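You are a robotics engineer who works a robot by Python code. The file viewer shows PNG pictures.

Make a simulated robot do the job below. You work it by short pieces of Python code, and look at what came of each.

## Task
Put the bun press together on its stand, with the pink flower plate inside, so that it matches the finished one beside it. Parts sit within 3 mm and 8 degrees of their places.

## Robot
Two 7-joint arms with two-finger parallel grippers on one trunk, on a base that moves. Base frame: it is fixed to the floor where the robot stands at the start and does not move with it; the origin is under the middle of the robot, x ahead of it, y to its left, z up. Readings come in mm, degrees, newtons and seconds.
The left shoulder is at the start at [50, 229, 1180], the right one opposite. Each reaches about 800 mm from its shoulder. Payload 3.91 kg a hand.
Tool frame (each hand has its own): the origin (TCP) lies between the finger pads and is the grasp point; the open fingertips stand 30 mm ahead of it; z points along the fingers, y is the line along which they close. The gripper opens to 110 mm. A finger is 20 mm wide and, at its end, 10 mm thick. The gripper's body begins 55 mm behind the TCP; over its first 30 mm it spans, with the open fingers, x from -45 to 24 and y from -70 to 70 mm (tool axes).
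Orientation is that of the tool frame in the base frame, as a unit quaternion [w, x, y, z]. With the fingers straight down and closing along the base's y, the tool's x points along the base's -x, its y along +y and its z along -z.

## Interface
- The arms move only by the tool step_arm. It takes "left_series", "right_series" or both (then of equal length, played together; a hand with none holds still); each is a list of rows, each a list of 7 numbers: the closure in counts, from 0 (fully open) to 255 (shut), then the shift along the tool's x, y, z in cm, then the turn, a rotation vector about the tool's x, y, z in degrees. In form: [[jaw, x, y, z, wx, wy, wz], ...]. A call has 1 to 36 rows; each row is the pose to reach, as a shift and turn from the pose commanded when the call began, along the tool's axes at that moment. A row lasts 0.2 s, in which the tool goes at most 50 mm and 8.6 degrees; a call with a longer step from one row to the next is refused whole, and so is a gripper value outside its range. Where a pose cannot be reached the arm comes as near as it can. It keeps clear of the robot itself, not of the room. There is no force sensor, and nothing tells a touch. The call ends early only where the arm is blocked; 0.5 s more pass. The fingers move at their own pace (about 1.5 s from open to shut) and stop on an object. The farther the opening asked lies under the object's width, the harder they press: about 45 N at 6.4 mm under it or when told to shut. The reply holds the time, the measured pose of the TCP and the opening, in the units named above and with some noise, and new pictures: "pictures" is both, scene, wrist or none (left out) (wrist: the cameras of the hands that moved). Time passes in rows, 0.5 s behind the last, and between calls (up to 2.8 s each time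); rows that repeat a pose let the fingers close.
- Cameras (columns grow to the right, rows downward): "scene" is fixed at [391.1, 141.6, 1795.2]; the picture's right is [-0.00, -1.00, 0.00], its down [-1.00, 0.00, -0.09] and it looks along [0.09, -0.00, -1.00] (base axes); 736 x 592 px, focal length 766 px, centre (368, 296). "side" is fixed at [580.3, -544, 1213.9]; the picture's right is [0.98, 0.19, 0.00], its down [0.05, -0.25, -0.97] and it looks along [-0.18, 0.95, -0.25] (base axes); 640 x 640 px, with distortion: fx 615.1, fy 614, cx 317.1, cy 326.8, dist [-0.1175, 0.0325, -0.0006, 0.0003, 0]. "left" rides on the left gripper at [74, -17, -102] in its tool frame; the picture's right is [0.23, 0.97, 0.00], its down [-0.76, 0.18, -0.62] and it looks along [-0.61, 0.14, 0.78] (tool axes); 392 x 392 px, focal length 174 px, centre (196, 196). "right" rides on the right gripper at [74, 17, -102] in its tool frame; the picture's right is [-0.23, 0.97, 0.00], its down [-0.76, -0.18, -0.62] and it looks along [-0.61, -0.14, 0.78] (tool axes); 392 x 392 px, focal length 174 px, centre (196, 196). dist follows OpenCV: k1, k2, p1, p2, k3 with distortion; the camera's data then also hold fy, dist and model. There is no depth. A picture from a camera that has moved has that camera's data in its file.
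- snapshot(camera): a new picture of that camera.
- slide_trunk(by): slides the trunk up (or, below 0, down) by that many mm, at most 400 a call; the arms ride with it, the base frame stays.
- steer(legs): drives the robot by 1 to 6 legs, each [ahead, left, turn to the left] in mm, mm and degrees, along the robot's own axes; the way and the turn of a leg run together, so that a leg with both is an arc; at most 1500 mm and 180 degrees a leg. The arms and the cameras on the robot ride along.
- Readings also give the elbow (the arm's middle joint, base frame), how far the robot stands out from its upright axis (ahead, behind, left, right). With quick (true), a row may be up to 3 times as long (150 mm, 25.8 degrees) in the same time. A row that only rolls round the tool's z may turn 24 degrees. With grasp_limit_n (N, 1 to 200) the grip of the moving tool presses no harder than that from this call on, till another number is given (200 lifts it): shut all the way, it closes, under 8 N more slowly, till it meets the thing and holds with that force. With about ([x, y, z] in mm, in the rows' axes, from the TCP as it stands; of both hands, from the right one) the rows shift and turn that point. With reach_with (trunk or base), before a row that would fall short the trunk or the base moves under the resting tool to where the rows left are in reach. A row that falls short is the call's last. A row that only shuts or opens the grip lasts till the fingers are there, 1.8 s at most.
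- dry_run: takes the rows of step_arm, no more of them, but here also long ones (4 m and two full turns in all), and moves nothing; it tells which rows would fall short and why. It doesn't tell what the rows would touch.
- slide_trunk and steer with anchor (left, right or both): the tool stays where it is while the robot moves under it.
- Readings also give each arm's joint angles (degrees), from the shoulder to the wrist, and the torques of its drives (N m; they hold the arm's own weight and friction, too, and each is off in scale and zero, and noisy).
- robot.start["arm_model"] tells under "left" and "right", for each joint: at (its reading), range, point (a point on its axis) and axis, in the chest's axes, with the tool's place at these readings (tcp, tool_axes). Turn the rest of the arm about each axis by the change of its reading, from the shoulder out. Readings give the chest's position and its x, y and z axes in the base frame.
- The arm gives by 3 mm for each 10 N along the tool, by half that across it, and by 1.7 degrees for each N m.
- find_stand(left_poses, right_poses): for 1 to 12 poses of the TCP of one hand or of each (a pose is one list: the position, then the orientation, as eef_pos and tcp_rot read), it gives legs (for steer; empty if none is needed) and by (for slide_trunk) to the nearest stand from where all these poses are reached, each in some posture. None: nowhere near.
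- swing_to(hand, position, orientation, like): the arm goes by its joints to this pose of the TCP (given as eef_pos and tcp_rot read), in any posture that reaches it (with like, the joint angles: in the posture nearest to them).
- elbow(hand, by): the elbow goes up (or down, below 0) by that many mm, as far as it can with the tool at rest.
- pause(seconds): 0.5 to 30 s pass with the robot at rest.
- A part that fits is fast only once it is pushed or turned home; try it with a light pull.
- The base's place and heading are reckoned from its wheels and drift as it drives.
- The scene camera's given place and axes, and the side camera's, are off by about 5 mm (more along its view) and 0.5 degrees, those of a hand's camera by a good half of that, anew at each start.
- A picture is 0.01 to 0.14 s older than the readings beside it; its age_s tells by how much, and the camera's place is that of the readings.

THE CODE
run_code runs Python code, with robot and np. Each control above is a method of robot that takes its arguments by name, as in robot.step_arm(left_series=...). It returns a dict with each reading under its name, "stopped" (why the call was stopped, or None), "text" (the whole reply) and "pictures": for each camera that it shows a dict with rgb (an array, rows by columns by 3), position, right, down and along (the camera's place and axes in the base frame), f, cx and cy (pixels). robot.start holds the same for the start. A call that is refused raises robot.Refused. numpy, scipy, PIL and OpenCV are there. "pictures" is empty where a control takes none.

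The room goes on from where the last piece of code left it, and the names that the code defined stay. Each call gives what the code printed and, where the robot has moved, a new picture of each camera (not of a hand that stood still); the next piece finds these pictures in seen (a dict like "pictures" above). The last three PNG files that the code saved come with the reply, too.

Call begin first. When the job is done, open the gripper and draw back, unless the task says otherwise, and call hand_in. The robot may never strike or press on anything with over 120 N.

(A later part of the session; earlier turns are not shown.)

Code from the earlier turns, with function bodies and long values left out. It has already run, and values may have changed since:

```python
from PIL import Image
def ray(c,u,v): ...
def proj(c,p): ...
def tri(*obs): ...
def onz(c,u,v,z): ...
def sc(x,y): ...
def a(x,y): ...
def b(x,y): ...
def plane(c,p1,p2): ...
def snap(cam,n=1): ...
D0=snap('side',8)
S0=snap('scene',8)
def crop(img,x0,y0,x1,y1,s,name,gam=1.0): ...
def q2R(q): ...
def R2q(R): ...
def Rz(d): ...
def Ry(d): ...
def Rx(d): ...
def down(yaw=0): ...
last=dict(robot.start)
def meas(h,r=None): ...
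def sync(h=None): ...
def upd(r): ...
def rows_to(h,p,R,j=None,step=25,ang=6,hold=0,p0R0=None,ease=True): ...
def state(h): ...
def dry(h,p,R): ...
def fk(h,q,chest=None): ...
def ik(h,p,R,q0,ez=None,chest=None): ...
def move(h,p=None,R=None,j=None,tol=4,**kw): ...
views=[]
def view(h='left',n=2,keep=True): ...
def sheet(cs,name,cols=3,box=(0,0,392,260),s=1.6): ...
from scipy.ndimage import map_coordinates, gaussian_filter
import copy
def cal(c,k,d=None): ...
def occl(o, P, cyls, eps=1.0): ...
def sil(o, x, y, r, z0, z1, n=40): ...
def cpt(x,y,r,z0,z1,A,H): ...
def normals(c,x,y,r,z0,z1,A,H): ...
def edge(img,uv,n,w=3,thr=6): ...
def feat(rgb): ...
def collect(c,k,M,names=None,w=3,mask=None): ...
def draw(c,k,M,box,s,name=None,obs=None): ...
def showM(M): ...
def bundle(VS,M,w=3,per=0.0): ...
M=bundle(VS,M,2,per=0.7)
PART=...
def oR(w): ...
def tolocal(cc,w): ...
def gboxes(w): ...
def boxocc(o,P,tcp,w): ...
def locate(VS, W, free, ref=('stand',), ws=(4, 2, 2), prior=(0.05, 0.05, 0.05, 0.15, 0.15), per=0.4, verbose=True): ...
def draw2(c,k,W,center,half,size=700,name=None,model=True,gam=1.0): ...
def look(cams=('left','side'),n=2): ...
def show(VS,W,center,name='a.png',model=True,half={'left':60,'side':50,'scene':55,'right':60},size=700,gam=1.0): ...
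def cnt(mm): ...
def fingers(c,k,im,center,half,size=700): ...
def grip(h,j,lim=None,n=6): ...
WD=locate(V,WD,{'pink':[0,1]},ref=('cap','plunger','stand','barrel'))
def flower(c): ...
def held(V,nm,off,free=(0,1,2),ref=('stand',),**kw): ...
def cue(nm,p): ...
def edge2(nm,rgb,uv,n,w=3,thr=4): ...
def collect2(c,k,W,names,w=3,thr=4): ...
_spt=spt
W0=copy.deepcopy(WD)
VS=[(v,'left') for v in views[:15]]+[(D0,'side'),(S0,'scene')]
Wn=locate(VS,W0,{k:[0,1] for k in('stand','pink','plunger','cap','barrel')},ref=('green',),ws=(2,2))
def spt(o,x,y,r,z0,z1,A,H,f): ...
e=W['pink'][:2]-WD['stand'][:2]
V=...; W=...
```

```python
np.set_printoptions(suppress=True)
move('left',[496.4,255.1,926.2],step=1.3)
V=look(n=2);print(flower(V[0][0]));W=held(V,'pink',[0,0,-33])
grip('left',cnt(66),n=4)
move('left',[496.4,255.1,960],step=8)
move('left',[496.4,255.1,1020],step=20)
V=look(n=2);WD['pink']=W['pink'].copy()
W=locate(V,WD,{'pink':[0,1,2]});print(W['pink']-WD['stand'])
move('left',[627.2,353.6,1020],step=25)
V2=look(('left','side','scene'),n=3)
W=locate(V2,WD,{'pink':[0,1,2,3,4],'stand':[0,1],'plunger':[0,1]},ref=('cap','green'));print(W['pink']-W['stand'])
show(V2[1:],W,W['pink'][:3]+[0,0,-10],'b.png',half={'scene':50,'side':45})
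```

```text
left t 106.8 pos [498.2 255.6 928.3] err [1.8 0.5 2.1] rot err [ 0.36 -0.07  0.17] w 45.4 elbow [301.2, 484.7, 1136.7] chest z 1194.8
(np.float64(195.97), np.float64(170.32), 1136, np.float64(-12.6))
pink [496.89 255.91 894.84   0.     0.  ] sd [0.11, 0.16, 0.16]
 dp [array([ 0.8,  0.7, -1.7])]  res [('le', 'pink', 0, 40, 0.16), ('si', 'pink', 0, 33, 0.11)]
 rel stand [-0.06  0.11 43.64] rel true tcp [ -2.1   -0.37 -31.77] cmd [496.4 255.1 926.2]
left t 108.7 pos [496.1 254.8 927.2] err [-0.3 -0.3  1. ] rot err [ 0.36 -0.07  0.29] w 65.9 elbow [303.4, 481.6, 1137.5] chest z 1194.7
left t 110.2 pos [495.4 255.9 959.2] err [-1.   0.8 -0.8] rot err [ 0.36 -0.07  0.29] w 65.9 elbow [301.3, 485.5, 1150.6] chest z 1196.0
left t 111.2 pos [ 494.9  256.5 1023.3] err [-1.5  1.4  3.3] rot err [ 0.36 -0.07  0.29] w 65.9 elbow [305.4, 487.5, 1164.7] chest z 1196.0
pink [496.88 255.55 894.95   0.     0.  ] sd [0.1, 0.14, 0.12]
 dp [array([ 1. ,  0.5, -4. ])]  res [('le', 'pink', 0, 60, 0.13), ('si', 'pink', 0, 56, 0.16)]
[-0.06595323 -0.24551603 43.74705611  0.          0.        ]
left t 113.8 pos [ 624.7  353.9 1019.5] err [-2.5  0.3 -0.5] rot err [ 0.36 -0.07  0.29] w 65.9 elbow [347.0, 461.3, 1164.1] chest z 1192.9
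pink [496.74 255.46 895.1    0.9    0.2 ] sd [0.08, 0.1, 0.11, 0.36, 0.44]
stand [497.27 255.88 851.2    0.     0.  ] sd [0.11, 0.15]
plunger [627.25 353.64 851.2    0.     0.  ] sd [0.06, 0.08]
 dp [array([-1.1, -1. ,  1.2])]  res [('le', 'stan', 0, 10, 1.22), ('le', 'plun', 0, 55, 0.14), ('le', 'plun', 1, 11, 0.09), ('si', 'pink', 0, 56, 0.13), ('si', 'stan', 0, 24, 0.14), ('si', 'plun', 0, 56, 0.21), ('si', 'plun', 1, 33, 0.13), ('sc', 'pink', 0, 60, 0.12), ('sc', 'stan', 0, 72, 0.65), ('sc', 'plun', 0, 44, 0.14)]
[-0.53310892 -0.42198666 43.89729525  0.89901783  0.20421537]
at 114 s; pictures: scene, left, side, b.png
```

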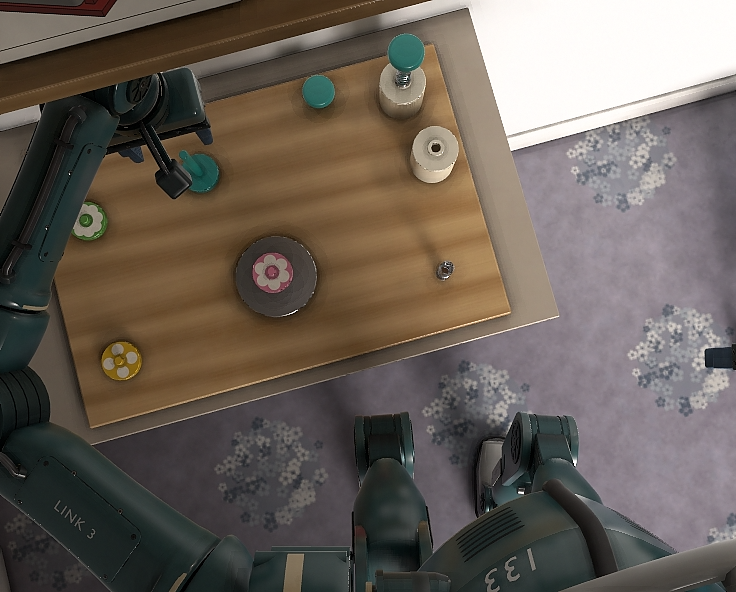

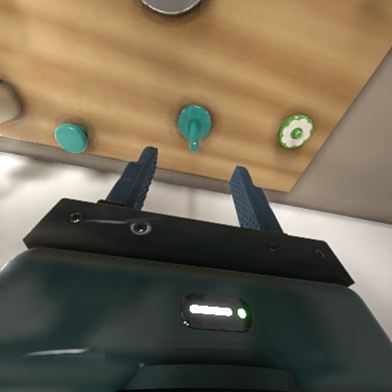

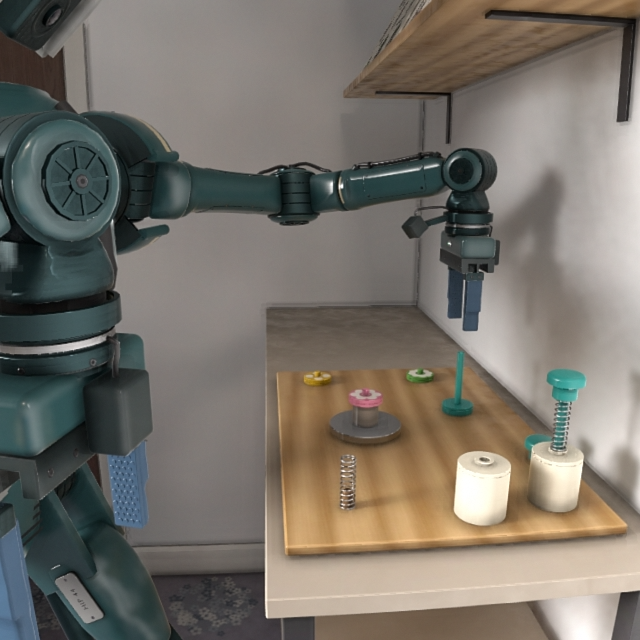

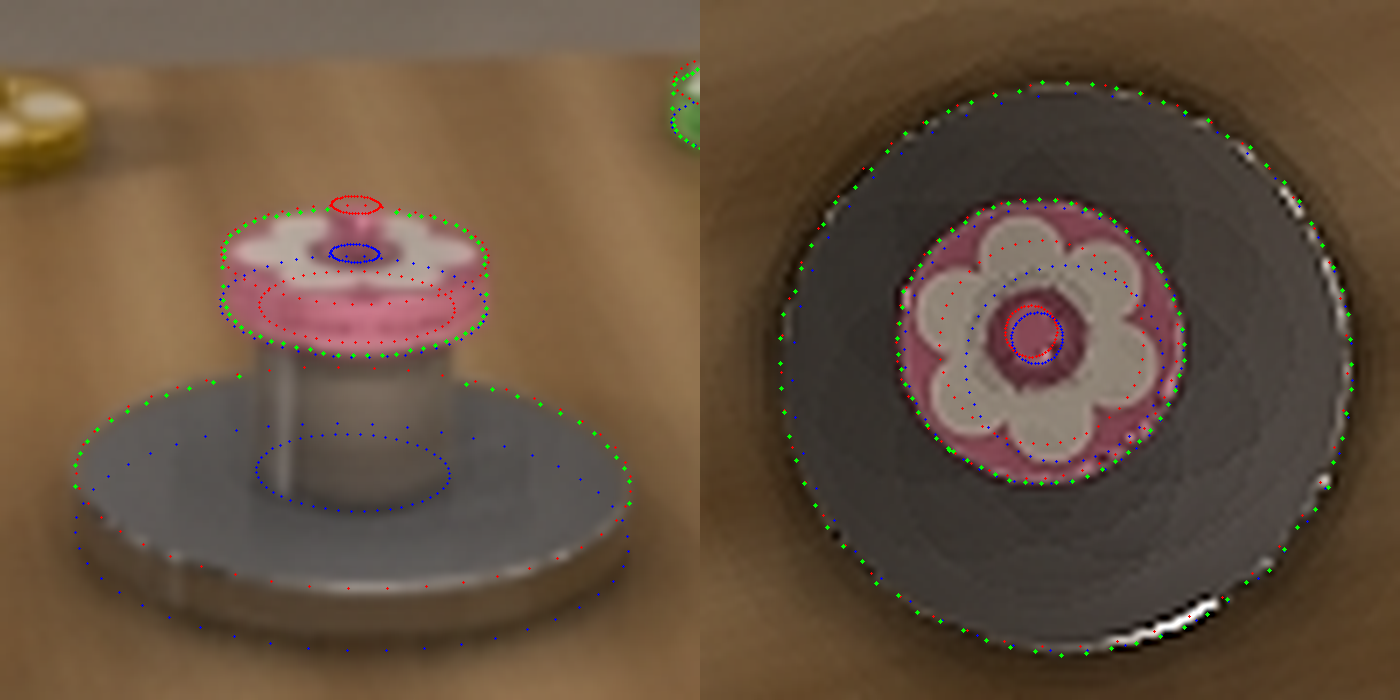

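```python
WD['pink']=np.array([496.8,255.5,895.0,0,0])
move('left',[627.2,353.6,985],j=cnt(34),step=12)
V=look();W=locate(V,WD,{'plunger':[0,1]},ref=());print('true tcp',meas('left')[0]+V[0][0]['dp'])
move('left',[627.2,353.6,925],step=10)
V=look();W=locate(V,WD,{'plunger':[0,1]},ref=());print('true tcp',meas('left')[0]+V[0][0]['dp'])
ce=W['plunger'][:3]+[0,0,35]
Image.fromarray(np.hstack([fingers(c,k,draw2(c,k,W,ce,h,800),ce,h,800) for (c,k),h in zip(V,(50,45))])).save('a.png')
```

```text
left t 115.4 pos [626.  354.8 985.7] err [-1.2  1.2  0.7] rot err [0.23 0.03 0.29] w 34.4 elbow [346.1, 462.8, 1155.1] chest z 1192.9
plunger [627.18 353.19 851.2    0.     0.  ] sd [0.1, 0.26]
 dp [array([0.1, 0.2, 0. ])]  res [('le', 'plun', 0, 55, 0.1), ('le', 'plun', 1, 15, 0.11), ('si', 'plun', 0, 56, 0.16), ('si', 'plun', 1, 31, 0.13)]
true tcp [626.33542318 354.91774526 985.53718408]
left t 117.5 pos [626.6 353.2 923.8] err [-0.6 -0.4 -1.2] rot err [0.23 0.03 0.17] w 34.4 elbow [343.5, 457.1, 1131.5] chest z 1192.9
plunger [627.13 353.28 851.2    0.     0.  ] sd [0.17, 0.27]
 dp [array([ 0.7, -0.1,  0.1])]  res [('le', 'plun', 0, 48, 0.12), ('le', 'plun', 1, 21, 0.11), ('si', 'plun', 0, 56, 0.17), ('si', 'plun', 1, 4, 0.17)]
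true tcp [627.04595227 353.30163103 924.2665808 ]
at 118 s; pictures: scene, left, side, a.png
```

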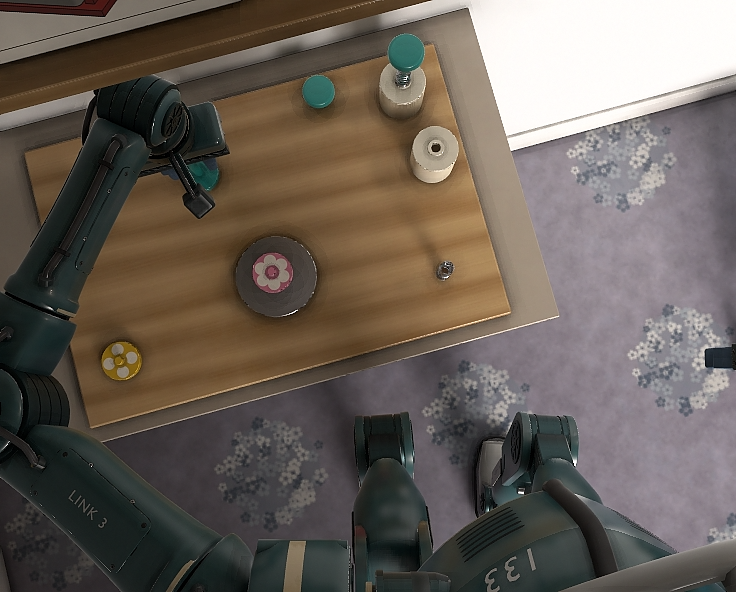

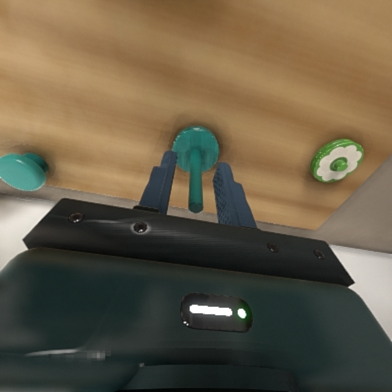

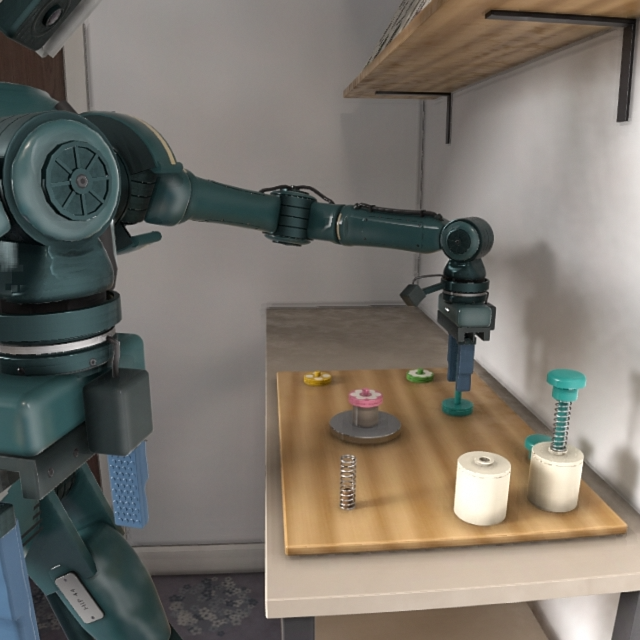

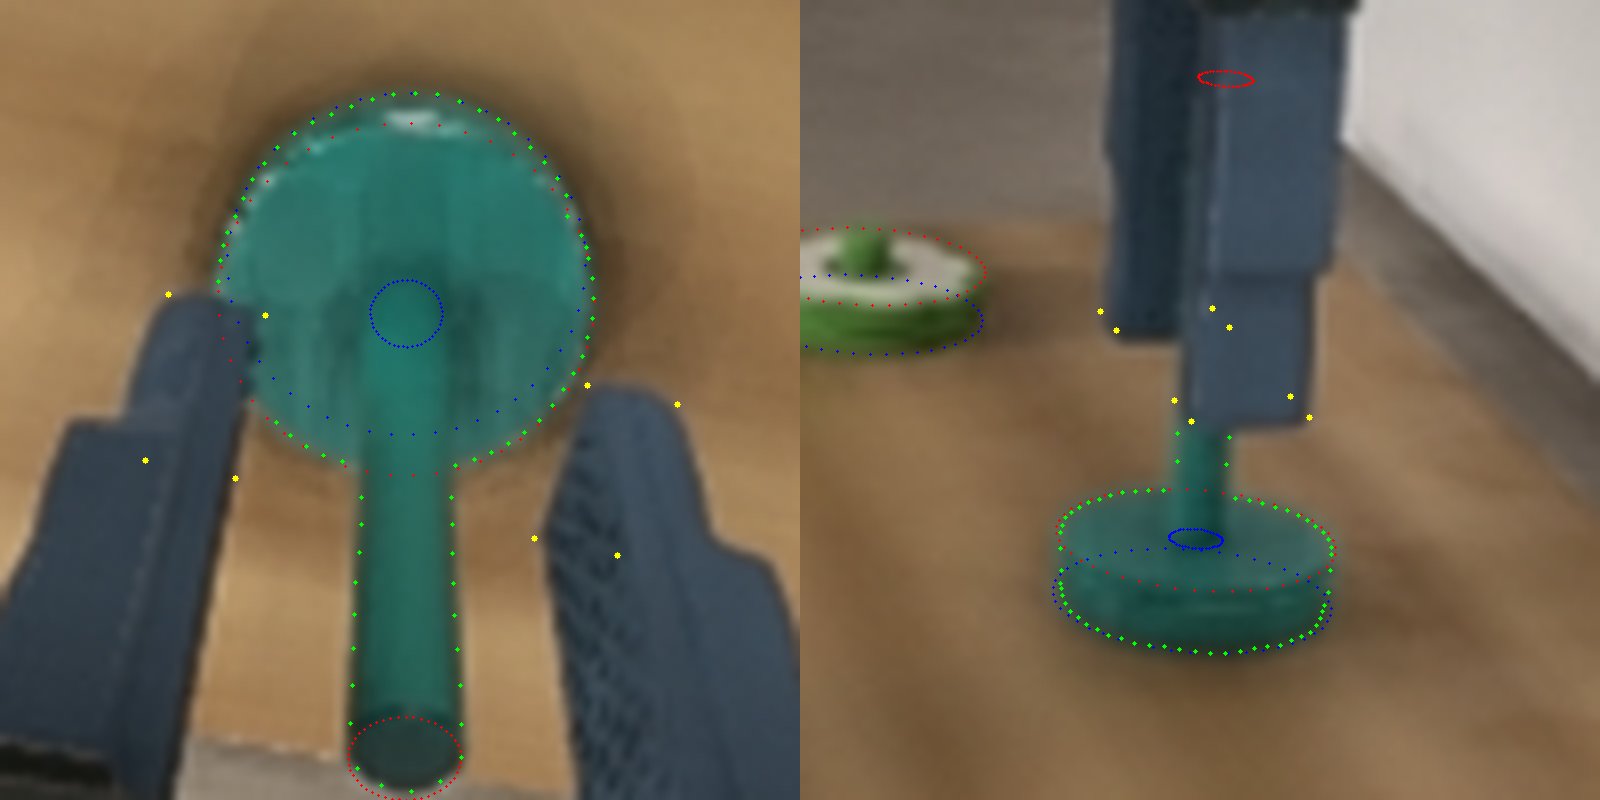

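```python
grip('left',cnt(16),n=2)
grip('left',255,40)
move('left',[627.2,353.6,931],step=2.5)
V=look();W=held(V,'plunger',[0,0,-73.5],free=(0,1,2,3,4),ref=('green','cap'))
move('left',[627.2,353.6,950],step=5)
V=look();W=held(V,'plunger',[0,0,-73.5],free=(0,1,2,3,4),ref=('green','cap'))
show(V,W,W['plunger'][:3]+[0,0,30],half={'left':50,'side':45})
```

```text
left t 118.9 pos [626.3 353.4 924.2] err [-0.9 -0.2 -0.8] rot err [0.23 0.03 0.29] w 16.0 elbow [343.5, 457.1, 1131.5] chest z 1192.9
left t 120.7 pos [626.3 353.4 924.2] err [-0.9 -0.2 -0.8] rot err [0.23 0.03 0.17] w 8.9 elbow [343.5, 457.1, 1131.5] chest z 1192.9
left t 121.7 pos [626.5 353.7 930.4] err [-0.7  0.1 -0.6] rot err [0.23 0.03 0.17] w 8.9 elbow [347.4, 458.3, 1136.6] chest z 1192.9
plunger [628.26 353.88 857.37   1.28  -0.14] sd [0.12, 0.14, 0.12, 0.39, 0.4]
 dp [array([0.1, 0.1, 1.2])]  res [('le', 'plun', 0, 39, 0.17), ('si', 'plun', 0, 56, 0.16), ('si', 'plun', 1, 6, 0.18)]
 rel stand [131.31  98.08   6.17] rel true tcp [  1.73   0.01 -74.32] cmd [627.2 353.6 931. ]
left t 123.3 pos [627.2 353.5 949.7] err [ 0.  -0.1 -0.3] rot err [0.23 0.03 0.29] w 8.9 elbow [345.7, 457.6, 1143.6] chest z 1192.7
plunger [628.33 353.79 876.24   0.66  -0.19] sd [0.12, 0.15, 0.12, 0.37, 0.4]
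 dp [array([0.1, 0.4, 1.7])]  res [('le', 'plun', 0, 40, 0.31), ('si', 'plun', 0, 56, 0.11), ('si', 'plun', 1, 6, 0.2)]
 rel stand [131.38  97.99  25.04] rel true tcp [  1.02  -0.22 -74.81] cmd [627.2 353.6 950. ]
at 124 s; pictures: scene, left, side, a.png
```

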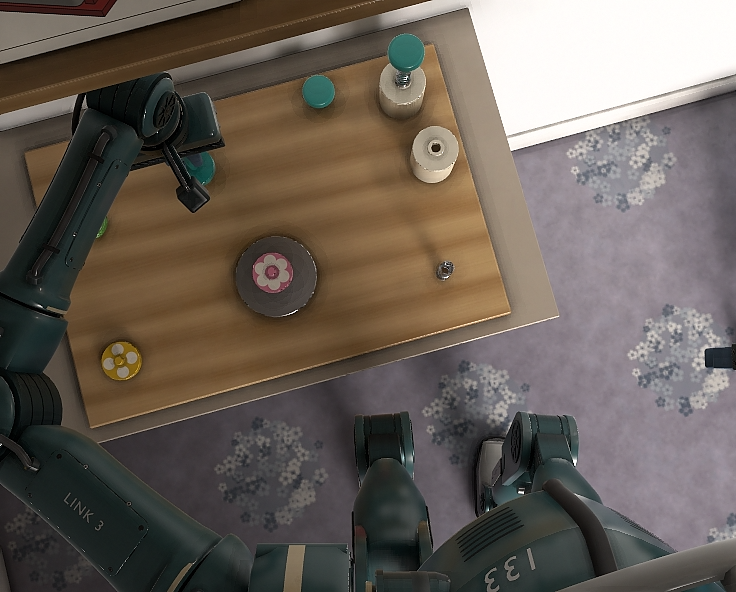

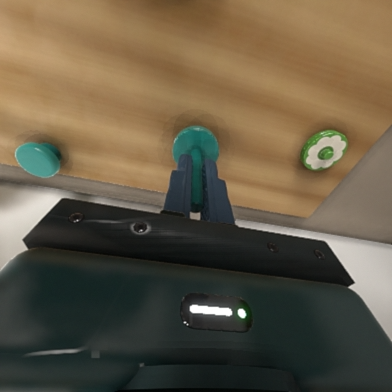

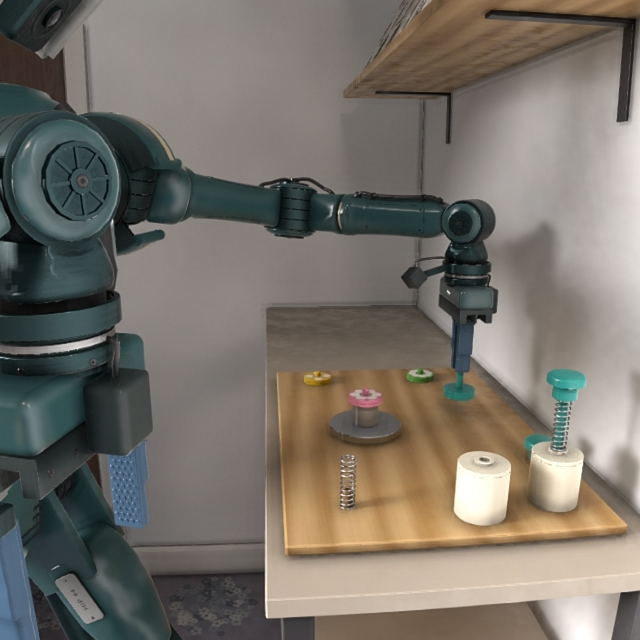

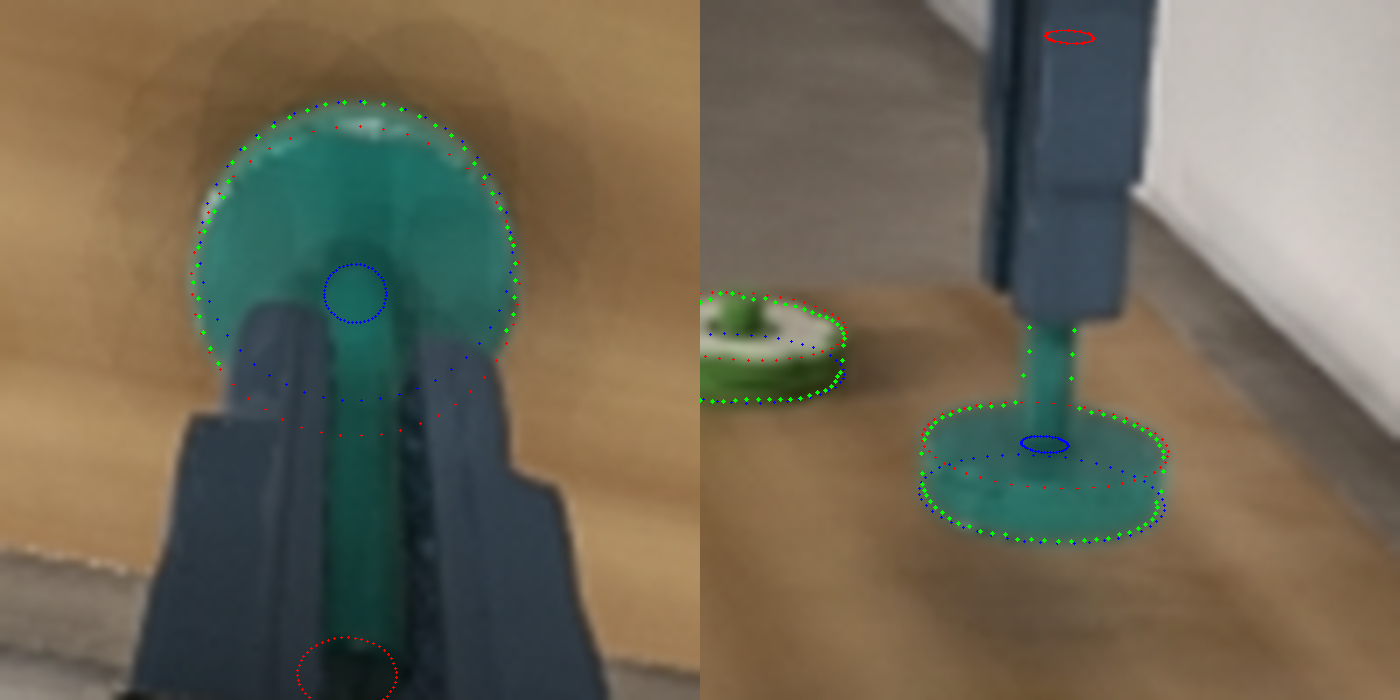

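```python
WD.pop('plunger',None)
move('left',[627.2,353.6,1005],step=10)
move('left',[495.7,255.3,1005],step=12)
move('left',[495.7,255.3,994],step=4)
V=look(n=3);W=held(V,'plunger',[1,0,-73.8],free=(0,1,2),ref=('stand','pink'));print('rel plate',W['plunger']-WD['pink'])
show(V,W,W['plunger'][:3]+[0,0,-5],half={'left':50,'side':45})
W2=held(V,'plunger',[1,0,-73.8],free=(0,1,2,3,4),ref=('pink',));print('rel plate',W2['plunger']-WD['pink'])
```

```text
left t 125.4 pos [ 626.6  352.8 1005.5] err [-0.6 -0.8  0.5] rot err [0.23 0.03 0.29] w 8.9 elbow [345.9, 461.4, 1158.7] chest z 1192.7
left t 128.8 pos [ 497.1  255.4 1004.8] err [ 1.4  0.1 -0.2] rot err [0.23 0.03 0.29] w 8.9 elbow [305.2, 484.9, 1163.6] chest z 1196.6
left t 129.9 pos [496.  255.5 995.3] err [0.3 0.2 1.3] rot err [0.23 0.03 0.17] w 8.9 elbow [304.5, 486.0, 1163.2] chest z 1196.6
plunger [496.6  257.59 921.13   0.     0.  ] sd [0.11, 0.2, 0.12]
 dp [array([ 1.4,  0.9, -2.9])]  res [('le', 'plun', 0, 34, 0.47), ('si', 'plun', 0, 56, 0.17), ('si', 'plun', 1, 6, 0.09)]
 rel stand [-0.35  1.79 69.93] rel true tcp [ -0.78   1.17 -71.05] cmd [495.7 255.3 994. ]
rel plate [-0.19554393  2.09180251 26.12627621  0.          0.        ]
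plunger [496.8  257.27 921.32   0.58  -0.03] sd [0.14, 0.22, 0.12, 0.36, 0.35]
 dp [array([-0.2,  0.2,  3.5])]  res [('le', 'plun', 0, 39, 0.27), ('si', 'plun', 0, 56, 0.14), ('si', 'plun', 1, 6, 0.1)]
 rel stand [-0.15  1.47 70.12] rel true tcp [  1.04   1.6  -77.26] cmd [495.7 255.3 994. ]
rel plate [-0.00052055  1.76670126 26.3237773   0.57635712 -0.02643689]
at 130 s; pictures: scene, left, side, a.png
```

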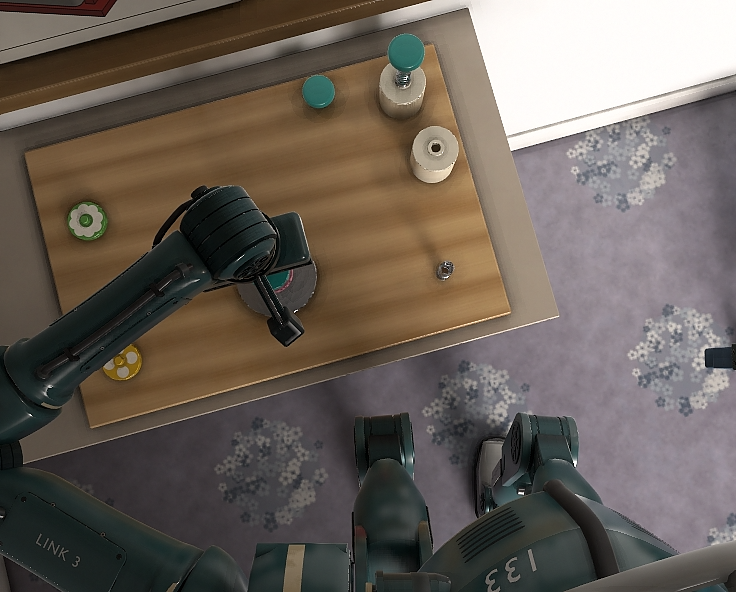

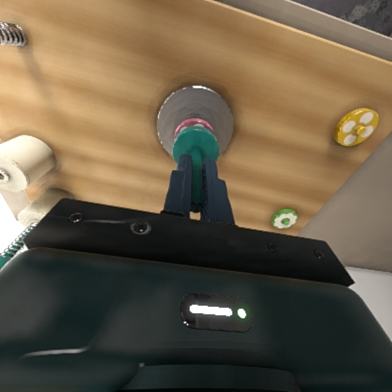

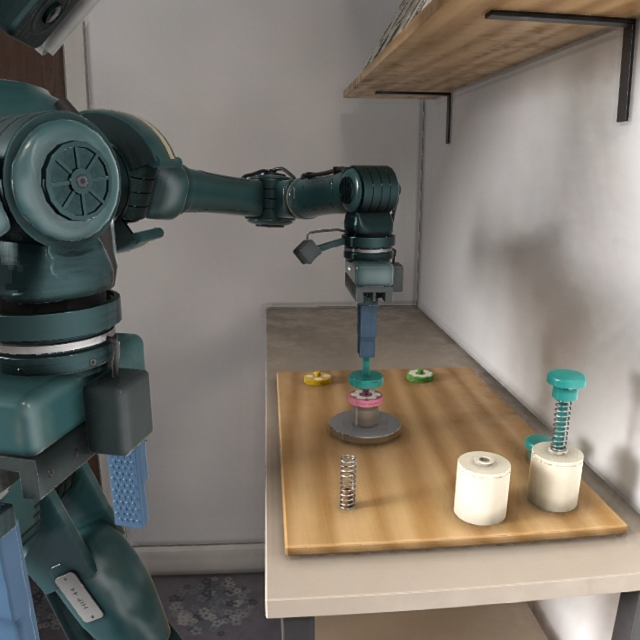

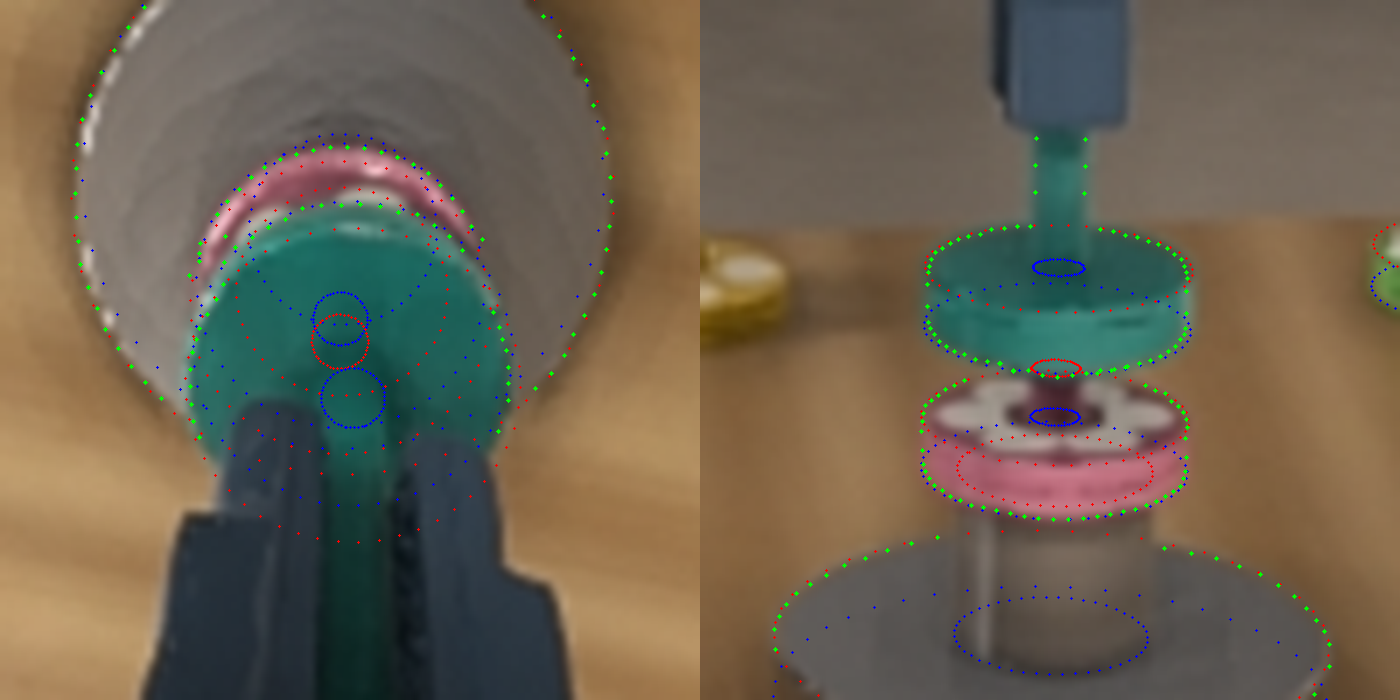

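```python
move('left',[495.8,253.6,989.5],step=3)
V=look(('left','side','scene'),n=3);W=held(V[:2],'plunger',[1,0,-73.3],free=(0,1,2),ref=('stand','pink'));print('rel plate',W['plunger']-WD['pink'])
W2=held(V[:2],'plunger',[1,0,-73.3],free=(0,1,2),ref=('pink',));print('rel plate',W2['plunger']-WD['pink'])
show(V,W2,W['plunger'][:3]+[0,0,-5],half={'left':40,'side':32,'scene':35},size=620)
show(V,W2,W['plunger'][:3]+[0,0,-5],'b.png',half={'left':40,'side':32,'scene':35},size=620,model=False)
```

```text
left t 131.3 pos [495.8 255.  989.4] err [ 0.   1.4 -0.1] rot err [0.23 0.03 0.17] w 8.9 elbow [303.2, 483.2, 1156.6] chest z 1196.6
plunger [496.59 255.79 915.56   0.     0.  ] sd [0.11, 0.17, 0.12]
 dp [array([ 2.1, -0.3, -3.1])]  res [('le', 'plun', 0, 37, 0.48), ('si', 'plun', 0, 56, 0.17), ('si', 'plun', 1, 6, 0.13)]
 rel stand [-0.36 -0.01 64.36] rel true tcp [ -1.16   0.85 -70.69] cmd [495.8 253.6 989.5]
rel plate [-0.21282067  0.28738233 20.55990851  0.          0.        ]
plunger [496.76 255.19 915.84   0.     0.  ] sd [0.11, 0.22, 0.13]
 dp [array([ 0.5, -1.2,  3. ])]  res [('le', 'plun', 0, 40, 0.34), ('si', 'plun', 0, 56, 0.18), ('si', 'plun', 1, 6, 0.15)]
 rel stand [-0.19 -0.61 64.64] rel true tcp [  0.54   1.15 -76.47] cmd [495.8 253.6 989.5]
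rel plate [-0.03680893 -0.30885782 20.83522371  0.          0.        ]
at 132 s; pictures: scene, left, side, a.png, b.png
```

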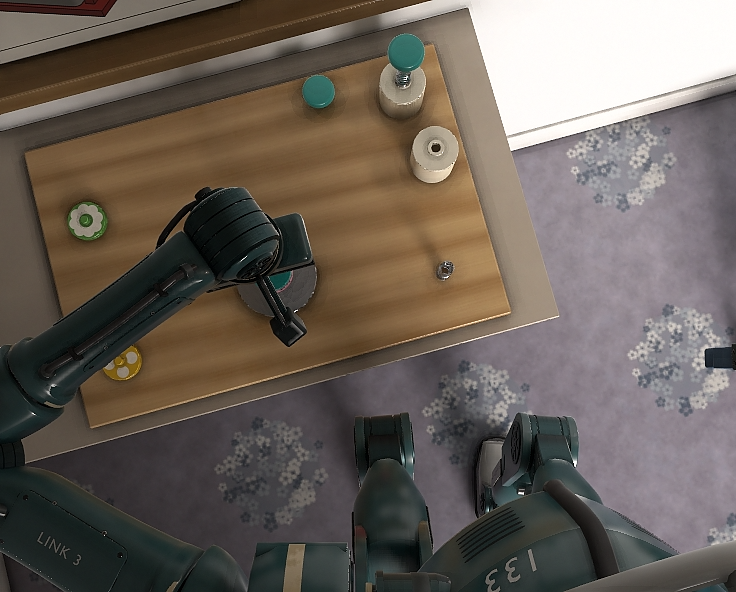

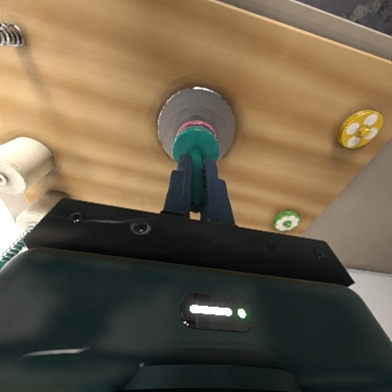

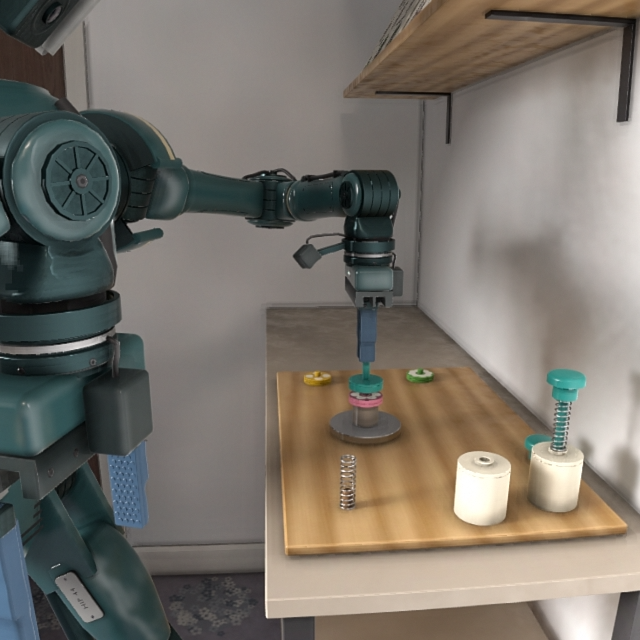

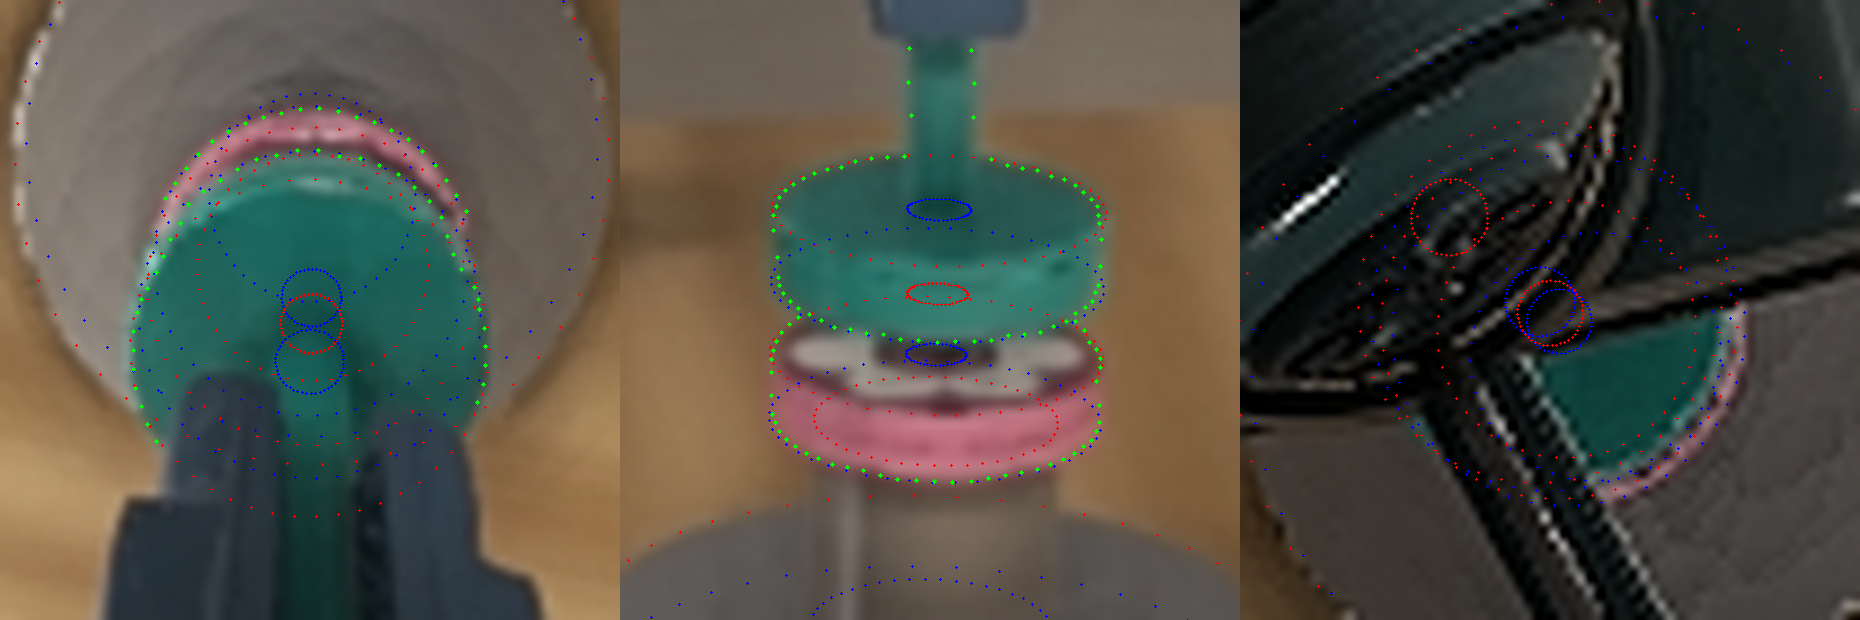

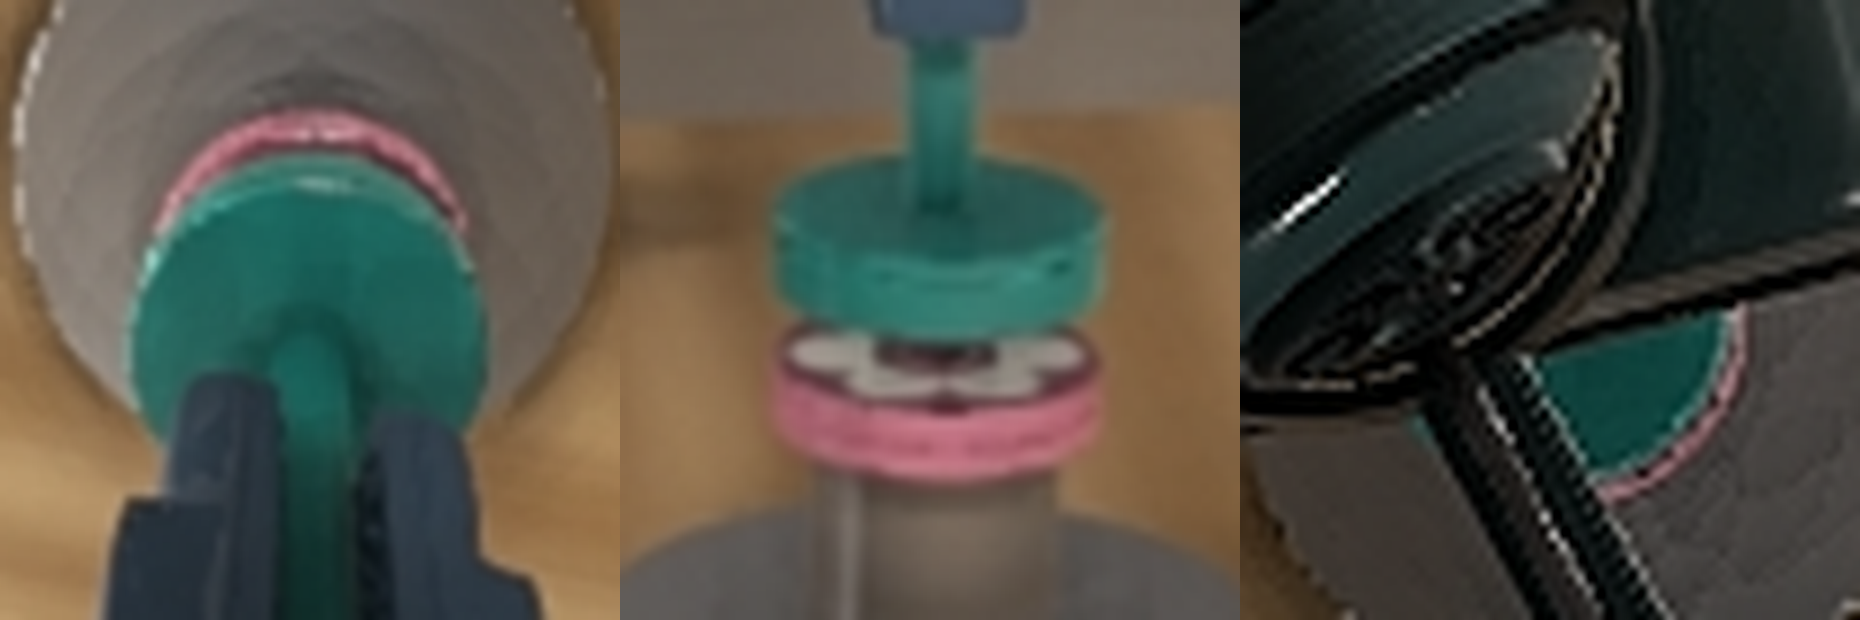

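```python
def force(tq0,tq=None):
    tq=np.array(last['left_joint torques']) if tq is None else tq
    p,R,pts,ax=fk('left',last['left_joint angles']);J=np.cross(ax,(p-pts)/1000)
    return -np.linalg.lstsq(J,tq-tq0,rcond=None)[0].round(1)
def torq(n=3):
    a=[]
    for i in range(n): upd(robot.pause(seconds=0.5));a.append(last['left_joint torques'])
    return np.mean(a,0)
tq0=torq()
for z in(986,982.5,979,977.5):
    move('left',[495.9,253.7,z],step=1.5)
    V=look(n=2);W=copy.deepcopy(WD);W['plunger']=np.array([496.8,255.5,max(z-73.7,905),0,0])
    W=locate(V,W,{'plunger':[0,1,2]},ref=('stand','pink'),verbose=False)
    print('  rel plate',(W['plunger']-WD['pink'])[:3].round(2),'lag',round(W['plunger'][2]-(z-73.7),2),'F',force(tq0))
    if W['plunger'][2]-(z-73.7)>2.5:break
show(V,W,W['plunger'][:3]+[0,0,-5],'b.png',half={'left':40,'side':32,'scene':35},size=700,model=False)
```

```text
left t 134.2 pos [495.7 254.  987. ] err [-0.2  0.3  1. ] rot err [0.23 0.03 0.17] w 8.9 elbow [305.2, 485.6, 1155.6] chest z 1196.6
  rel plate [-0.19 -0.44 17.83] lag 0.53 F [-0.1 -0.1 -0.1]
left t 135.6 pos [495.6 253.8 986.9] err [-0.3  0.1  4.4] rot err [ 0.37 -0.18  0.29] w 8.9 elbow [304.5, 485.8, 1156.4] chest z 1196.5
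OFF: time_s: 135.6
left_eef_pos: [495.6, 253.8, 986.9]
left_tcp_rot: [0.002, -0.133, 0.991, 0.003]
left_grip_width: 8.9
left_joint angles: [70.5, 66.5, -71.6, 122.3, 83.5, -94.6, 69.5]
left_joint torques: [4.78, 2.1, 3.57, 0.65, -0.12, 0.19, 0.05]
left_elbow: [304.5, 485.8, 1156.4]
right_eef_pos: [395.5, -280.6, 1016.6]
right_tcp_rot: [0.0, -0.001, 1.0, 0.0]
right_grip_width: 110.0
right_joint angles: 
Traceback (most recent call last):
  File "code31", line 12, in <module>
    move('left',[495.9,253.7,z],step=1.5)
    ~~~~^^^^^^^^^^^^^^^^^^^^^^^^^^^^^^^^^
  File "code11", line 5, in move
    if np.linalg.norm(meas(h)[0]-cmd[h][0])>tol: print('OFF:',r['text'][:400]); raise RuntimeError('off')
                                                                                ^^^^^^^^^^^^^^^^^^^^^^^^^
RuntimeError: off
at 136 s; pictures: scene, side
```

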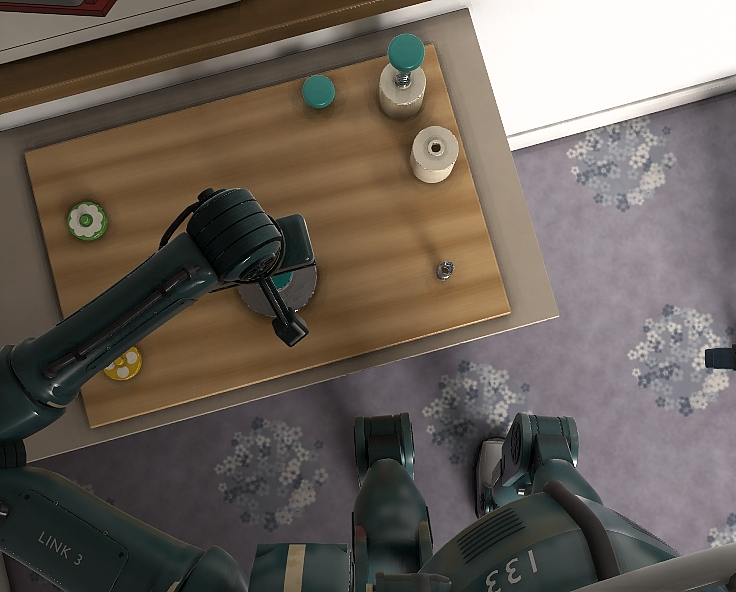

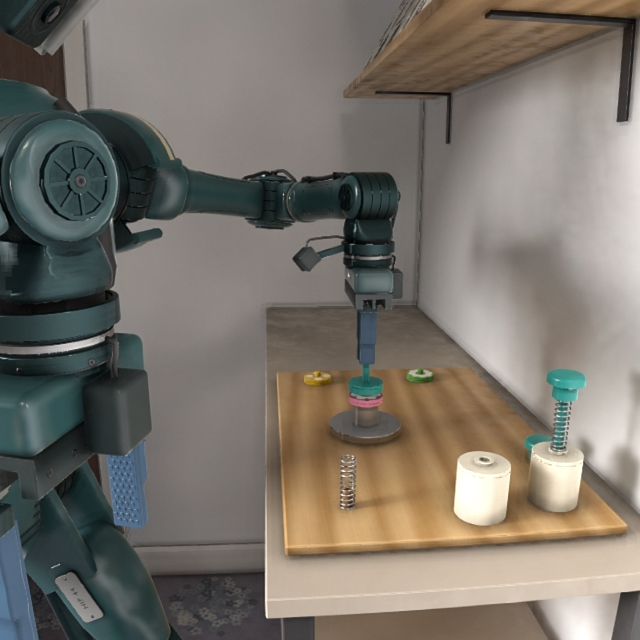

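```python
print(tq0,force(tq0,torq()))
V=look(('left','side','scene'),n=3);W=copy.deepcopy(WD);W['plunger']=np.array([496.8,255.5,912.8,0,0])
for ref in(('stand','pink'),('pink',)):
    W=locate(V[:2],W,{'plunger':[0,1,2]},ref=ref,verbose=False);print('  rel plate',(W['plunger']-WD['pink'])[:3].round(2))
W=locate(V[:2],W,{'plunger':[0,1,2,3,4],'pink':[0,1,2,3,4]},ref=('stand',))
show(V,W,W['plunger'][:3]+[0,0,-5],'b.png',half={'left':40,'side':32,'scene':35},size=620,model=False)
```

```text
[ 7.58666667  2.79        5.85333333  0.88        0.02666667 -0.04
  0.01333333] [-1.1  0.7  8.8]
  rel plate [ 0.08 -0.44 17.57]
  rel plate [ 0.37 -1.68 18.07]
plunger [496.91 255.35 912.54   1.41  -0.04] sd [0.13, 0.17, 0.11, 0.36, 0.36]
pink [496.93 255.94 894.91   0.97  -0.1 ] sd [0.15, 0.21, 0.31, 1.01, 0.62]
 dp [array([ 0.8,  1.7, -3.3])]  res [('le', 'plun', 0, 33, 0.48), ('le', 'pink', 0, 19, 0.08), ('si', 'plun', 0, 56, 0.16), ('si', 'plun', 1, 6, 0.19), ('si', 'pink', 0, 37, 0.09)]
at 138 s; pictures: scene, side, b.png
```

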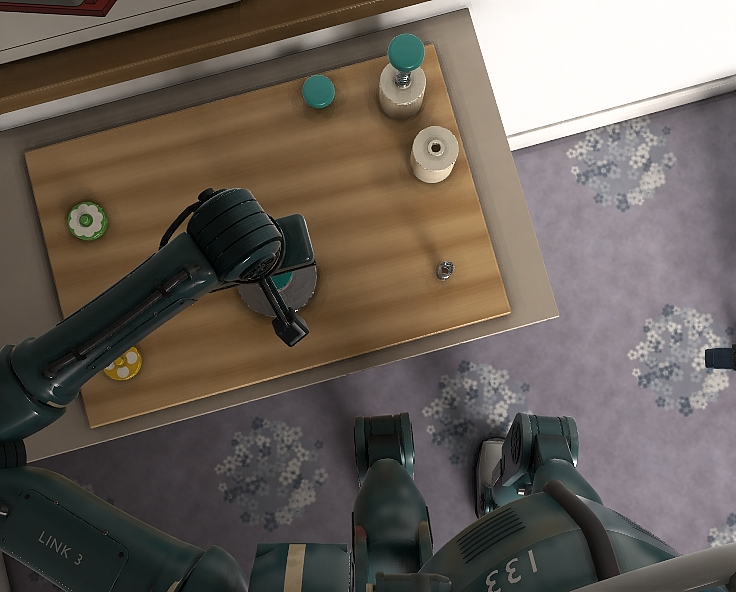

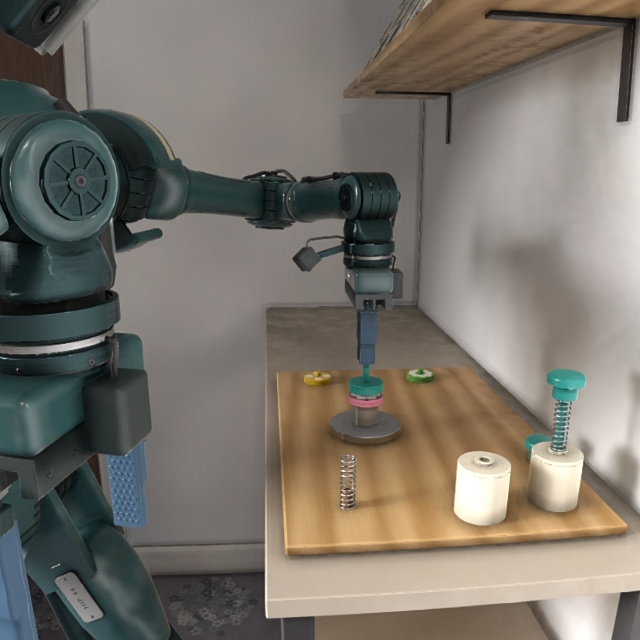

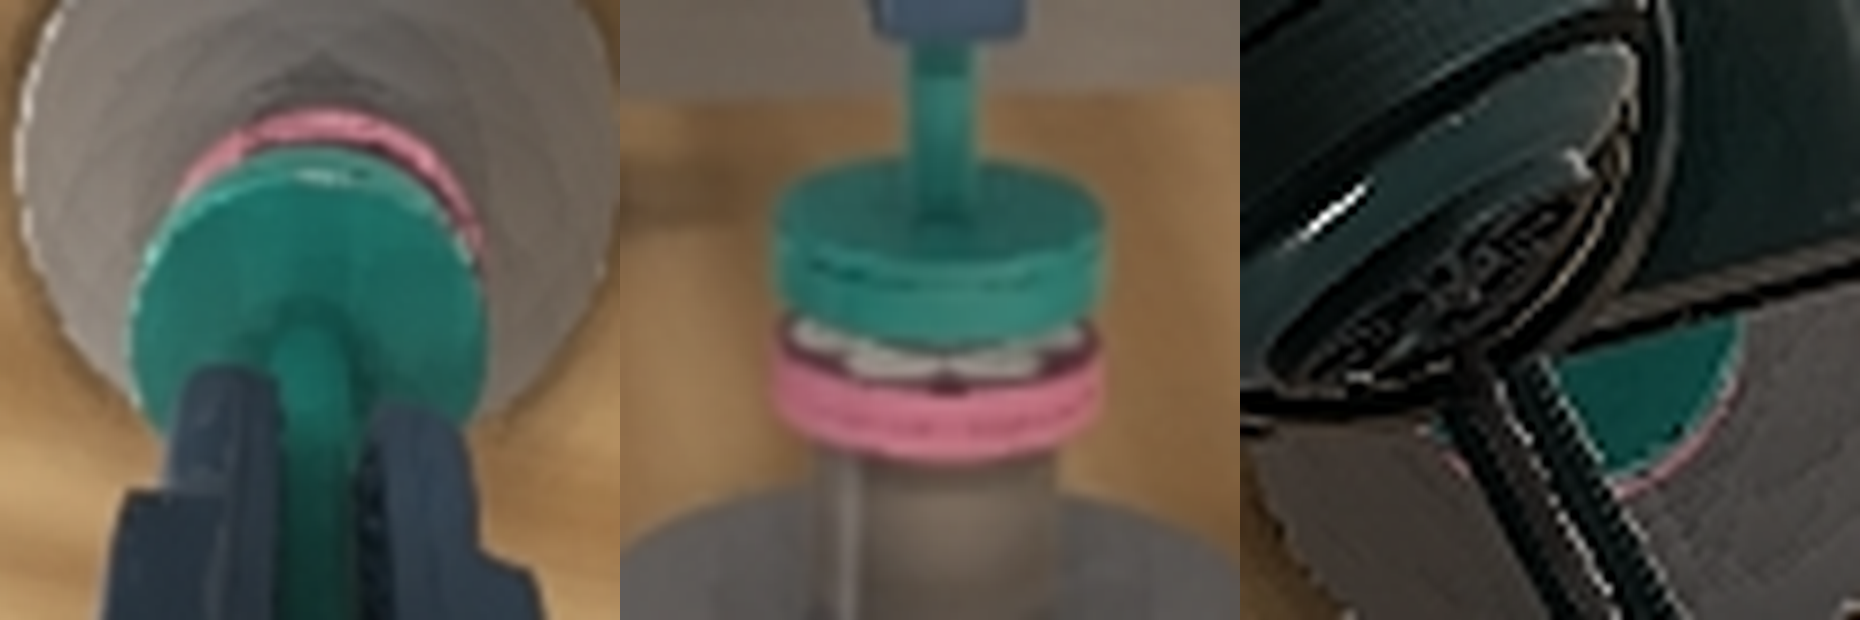

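```python
def relto(V,nm,z,ref,free=(0,1,2),xy=None,verbose=True):
    W=copy.deepcopy(WD);W[nm]=np.array([*(WD[ref[0]][:2] if xy is None else xy),z,0,0])
    nh=sum(k in('left','right') for c,k in V)
    W=locate(V,W,{nm:list(free)},ref=ref,verbose=False,per=np.tile([.3,.3,4],nh),ws=(3,2,2,2))
    if verbose:print('  ',nm,'rel',ref,(W[nm]-WD[ref[0]]).round(2),'dp',V[0][0]['dp'].round(1))
    return W
W=relto(V[:2],'plunger',912.8,('pink',))
move('left',[495.9,253.7,988.5],step=2,tol=9)
move('left',[495.7,255.0,988],step=2)
V=look(('left','side','scene'),n=3);W=relto(V[:2],'plunger',914,('pink',))
show(V,W,W['plunger'][:3]+[0,0,-5],'b.png',half={'left':40,'side':32,'scene':35},size=620,model=False)
```

```text
plunger rel ('pink',) [ 0.25 -1.23 17.86  0.    0.  ] dp [-0.1  0.9  0. ]
left t 138.7 pos [495.4 253.4 987.3] err [-0.5 -0.3 -1.2] rot err [0.23 0.03 0.17] w 8.9 elbow [304.7, 484.8, 1154.6] chest z 1195.7
left t 139.2 pos [494.9 253.6 987.5] err [-0.8 -1.4 -0.5] rot err [0.23 0.03 0.29] w 8.9 elbow [302.4, 487.4, 1156.0] chest z 1195.7
   plunger rel ('pink',) [ 0.06 -0.08 19.44  0.    0.  ] dp [-0.3  0.   0. ]
at 140 s; pictures: scene, side, b.png
```

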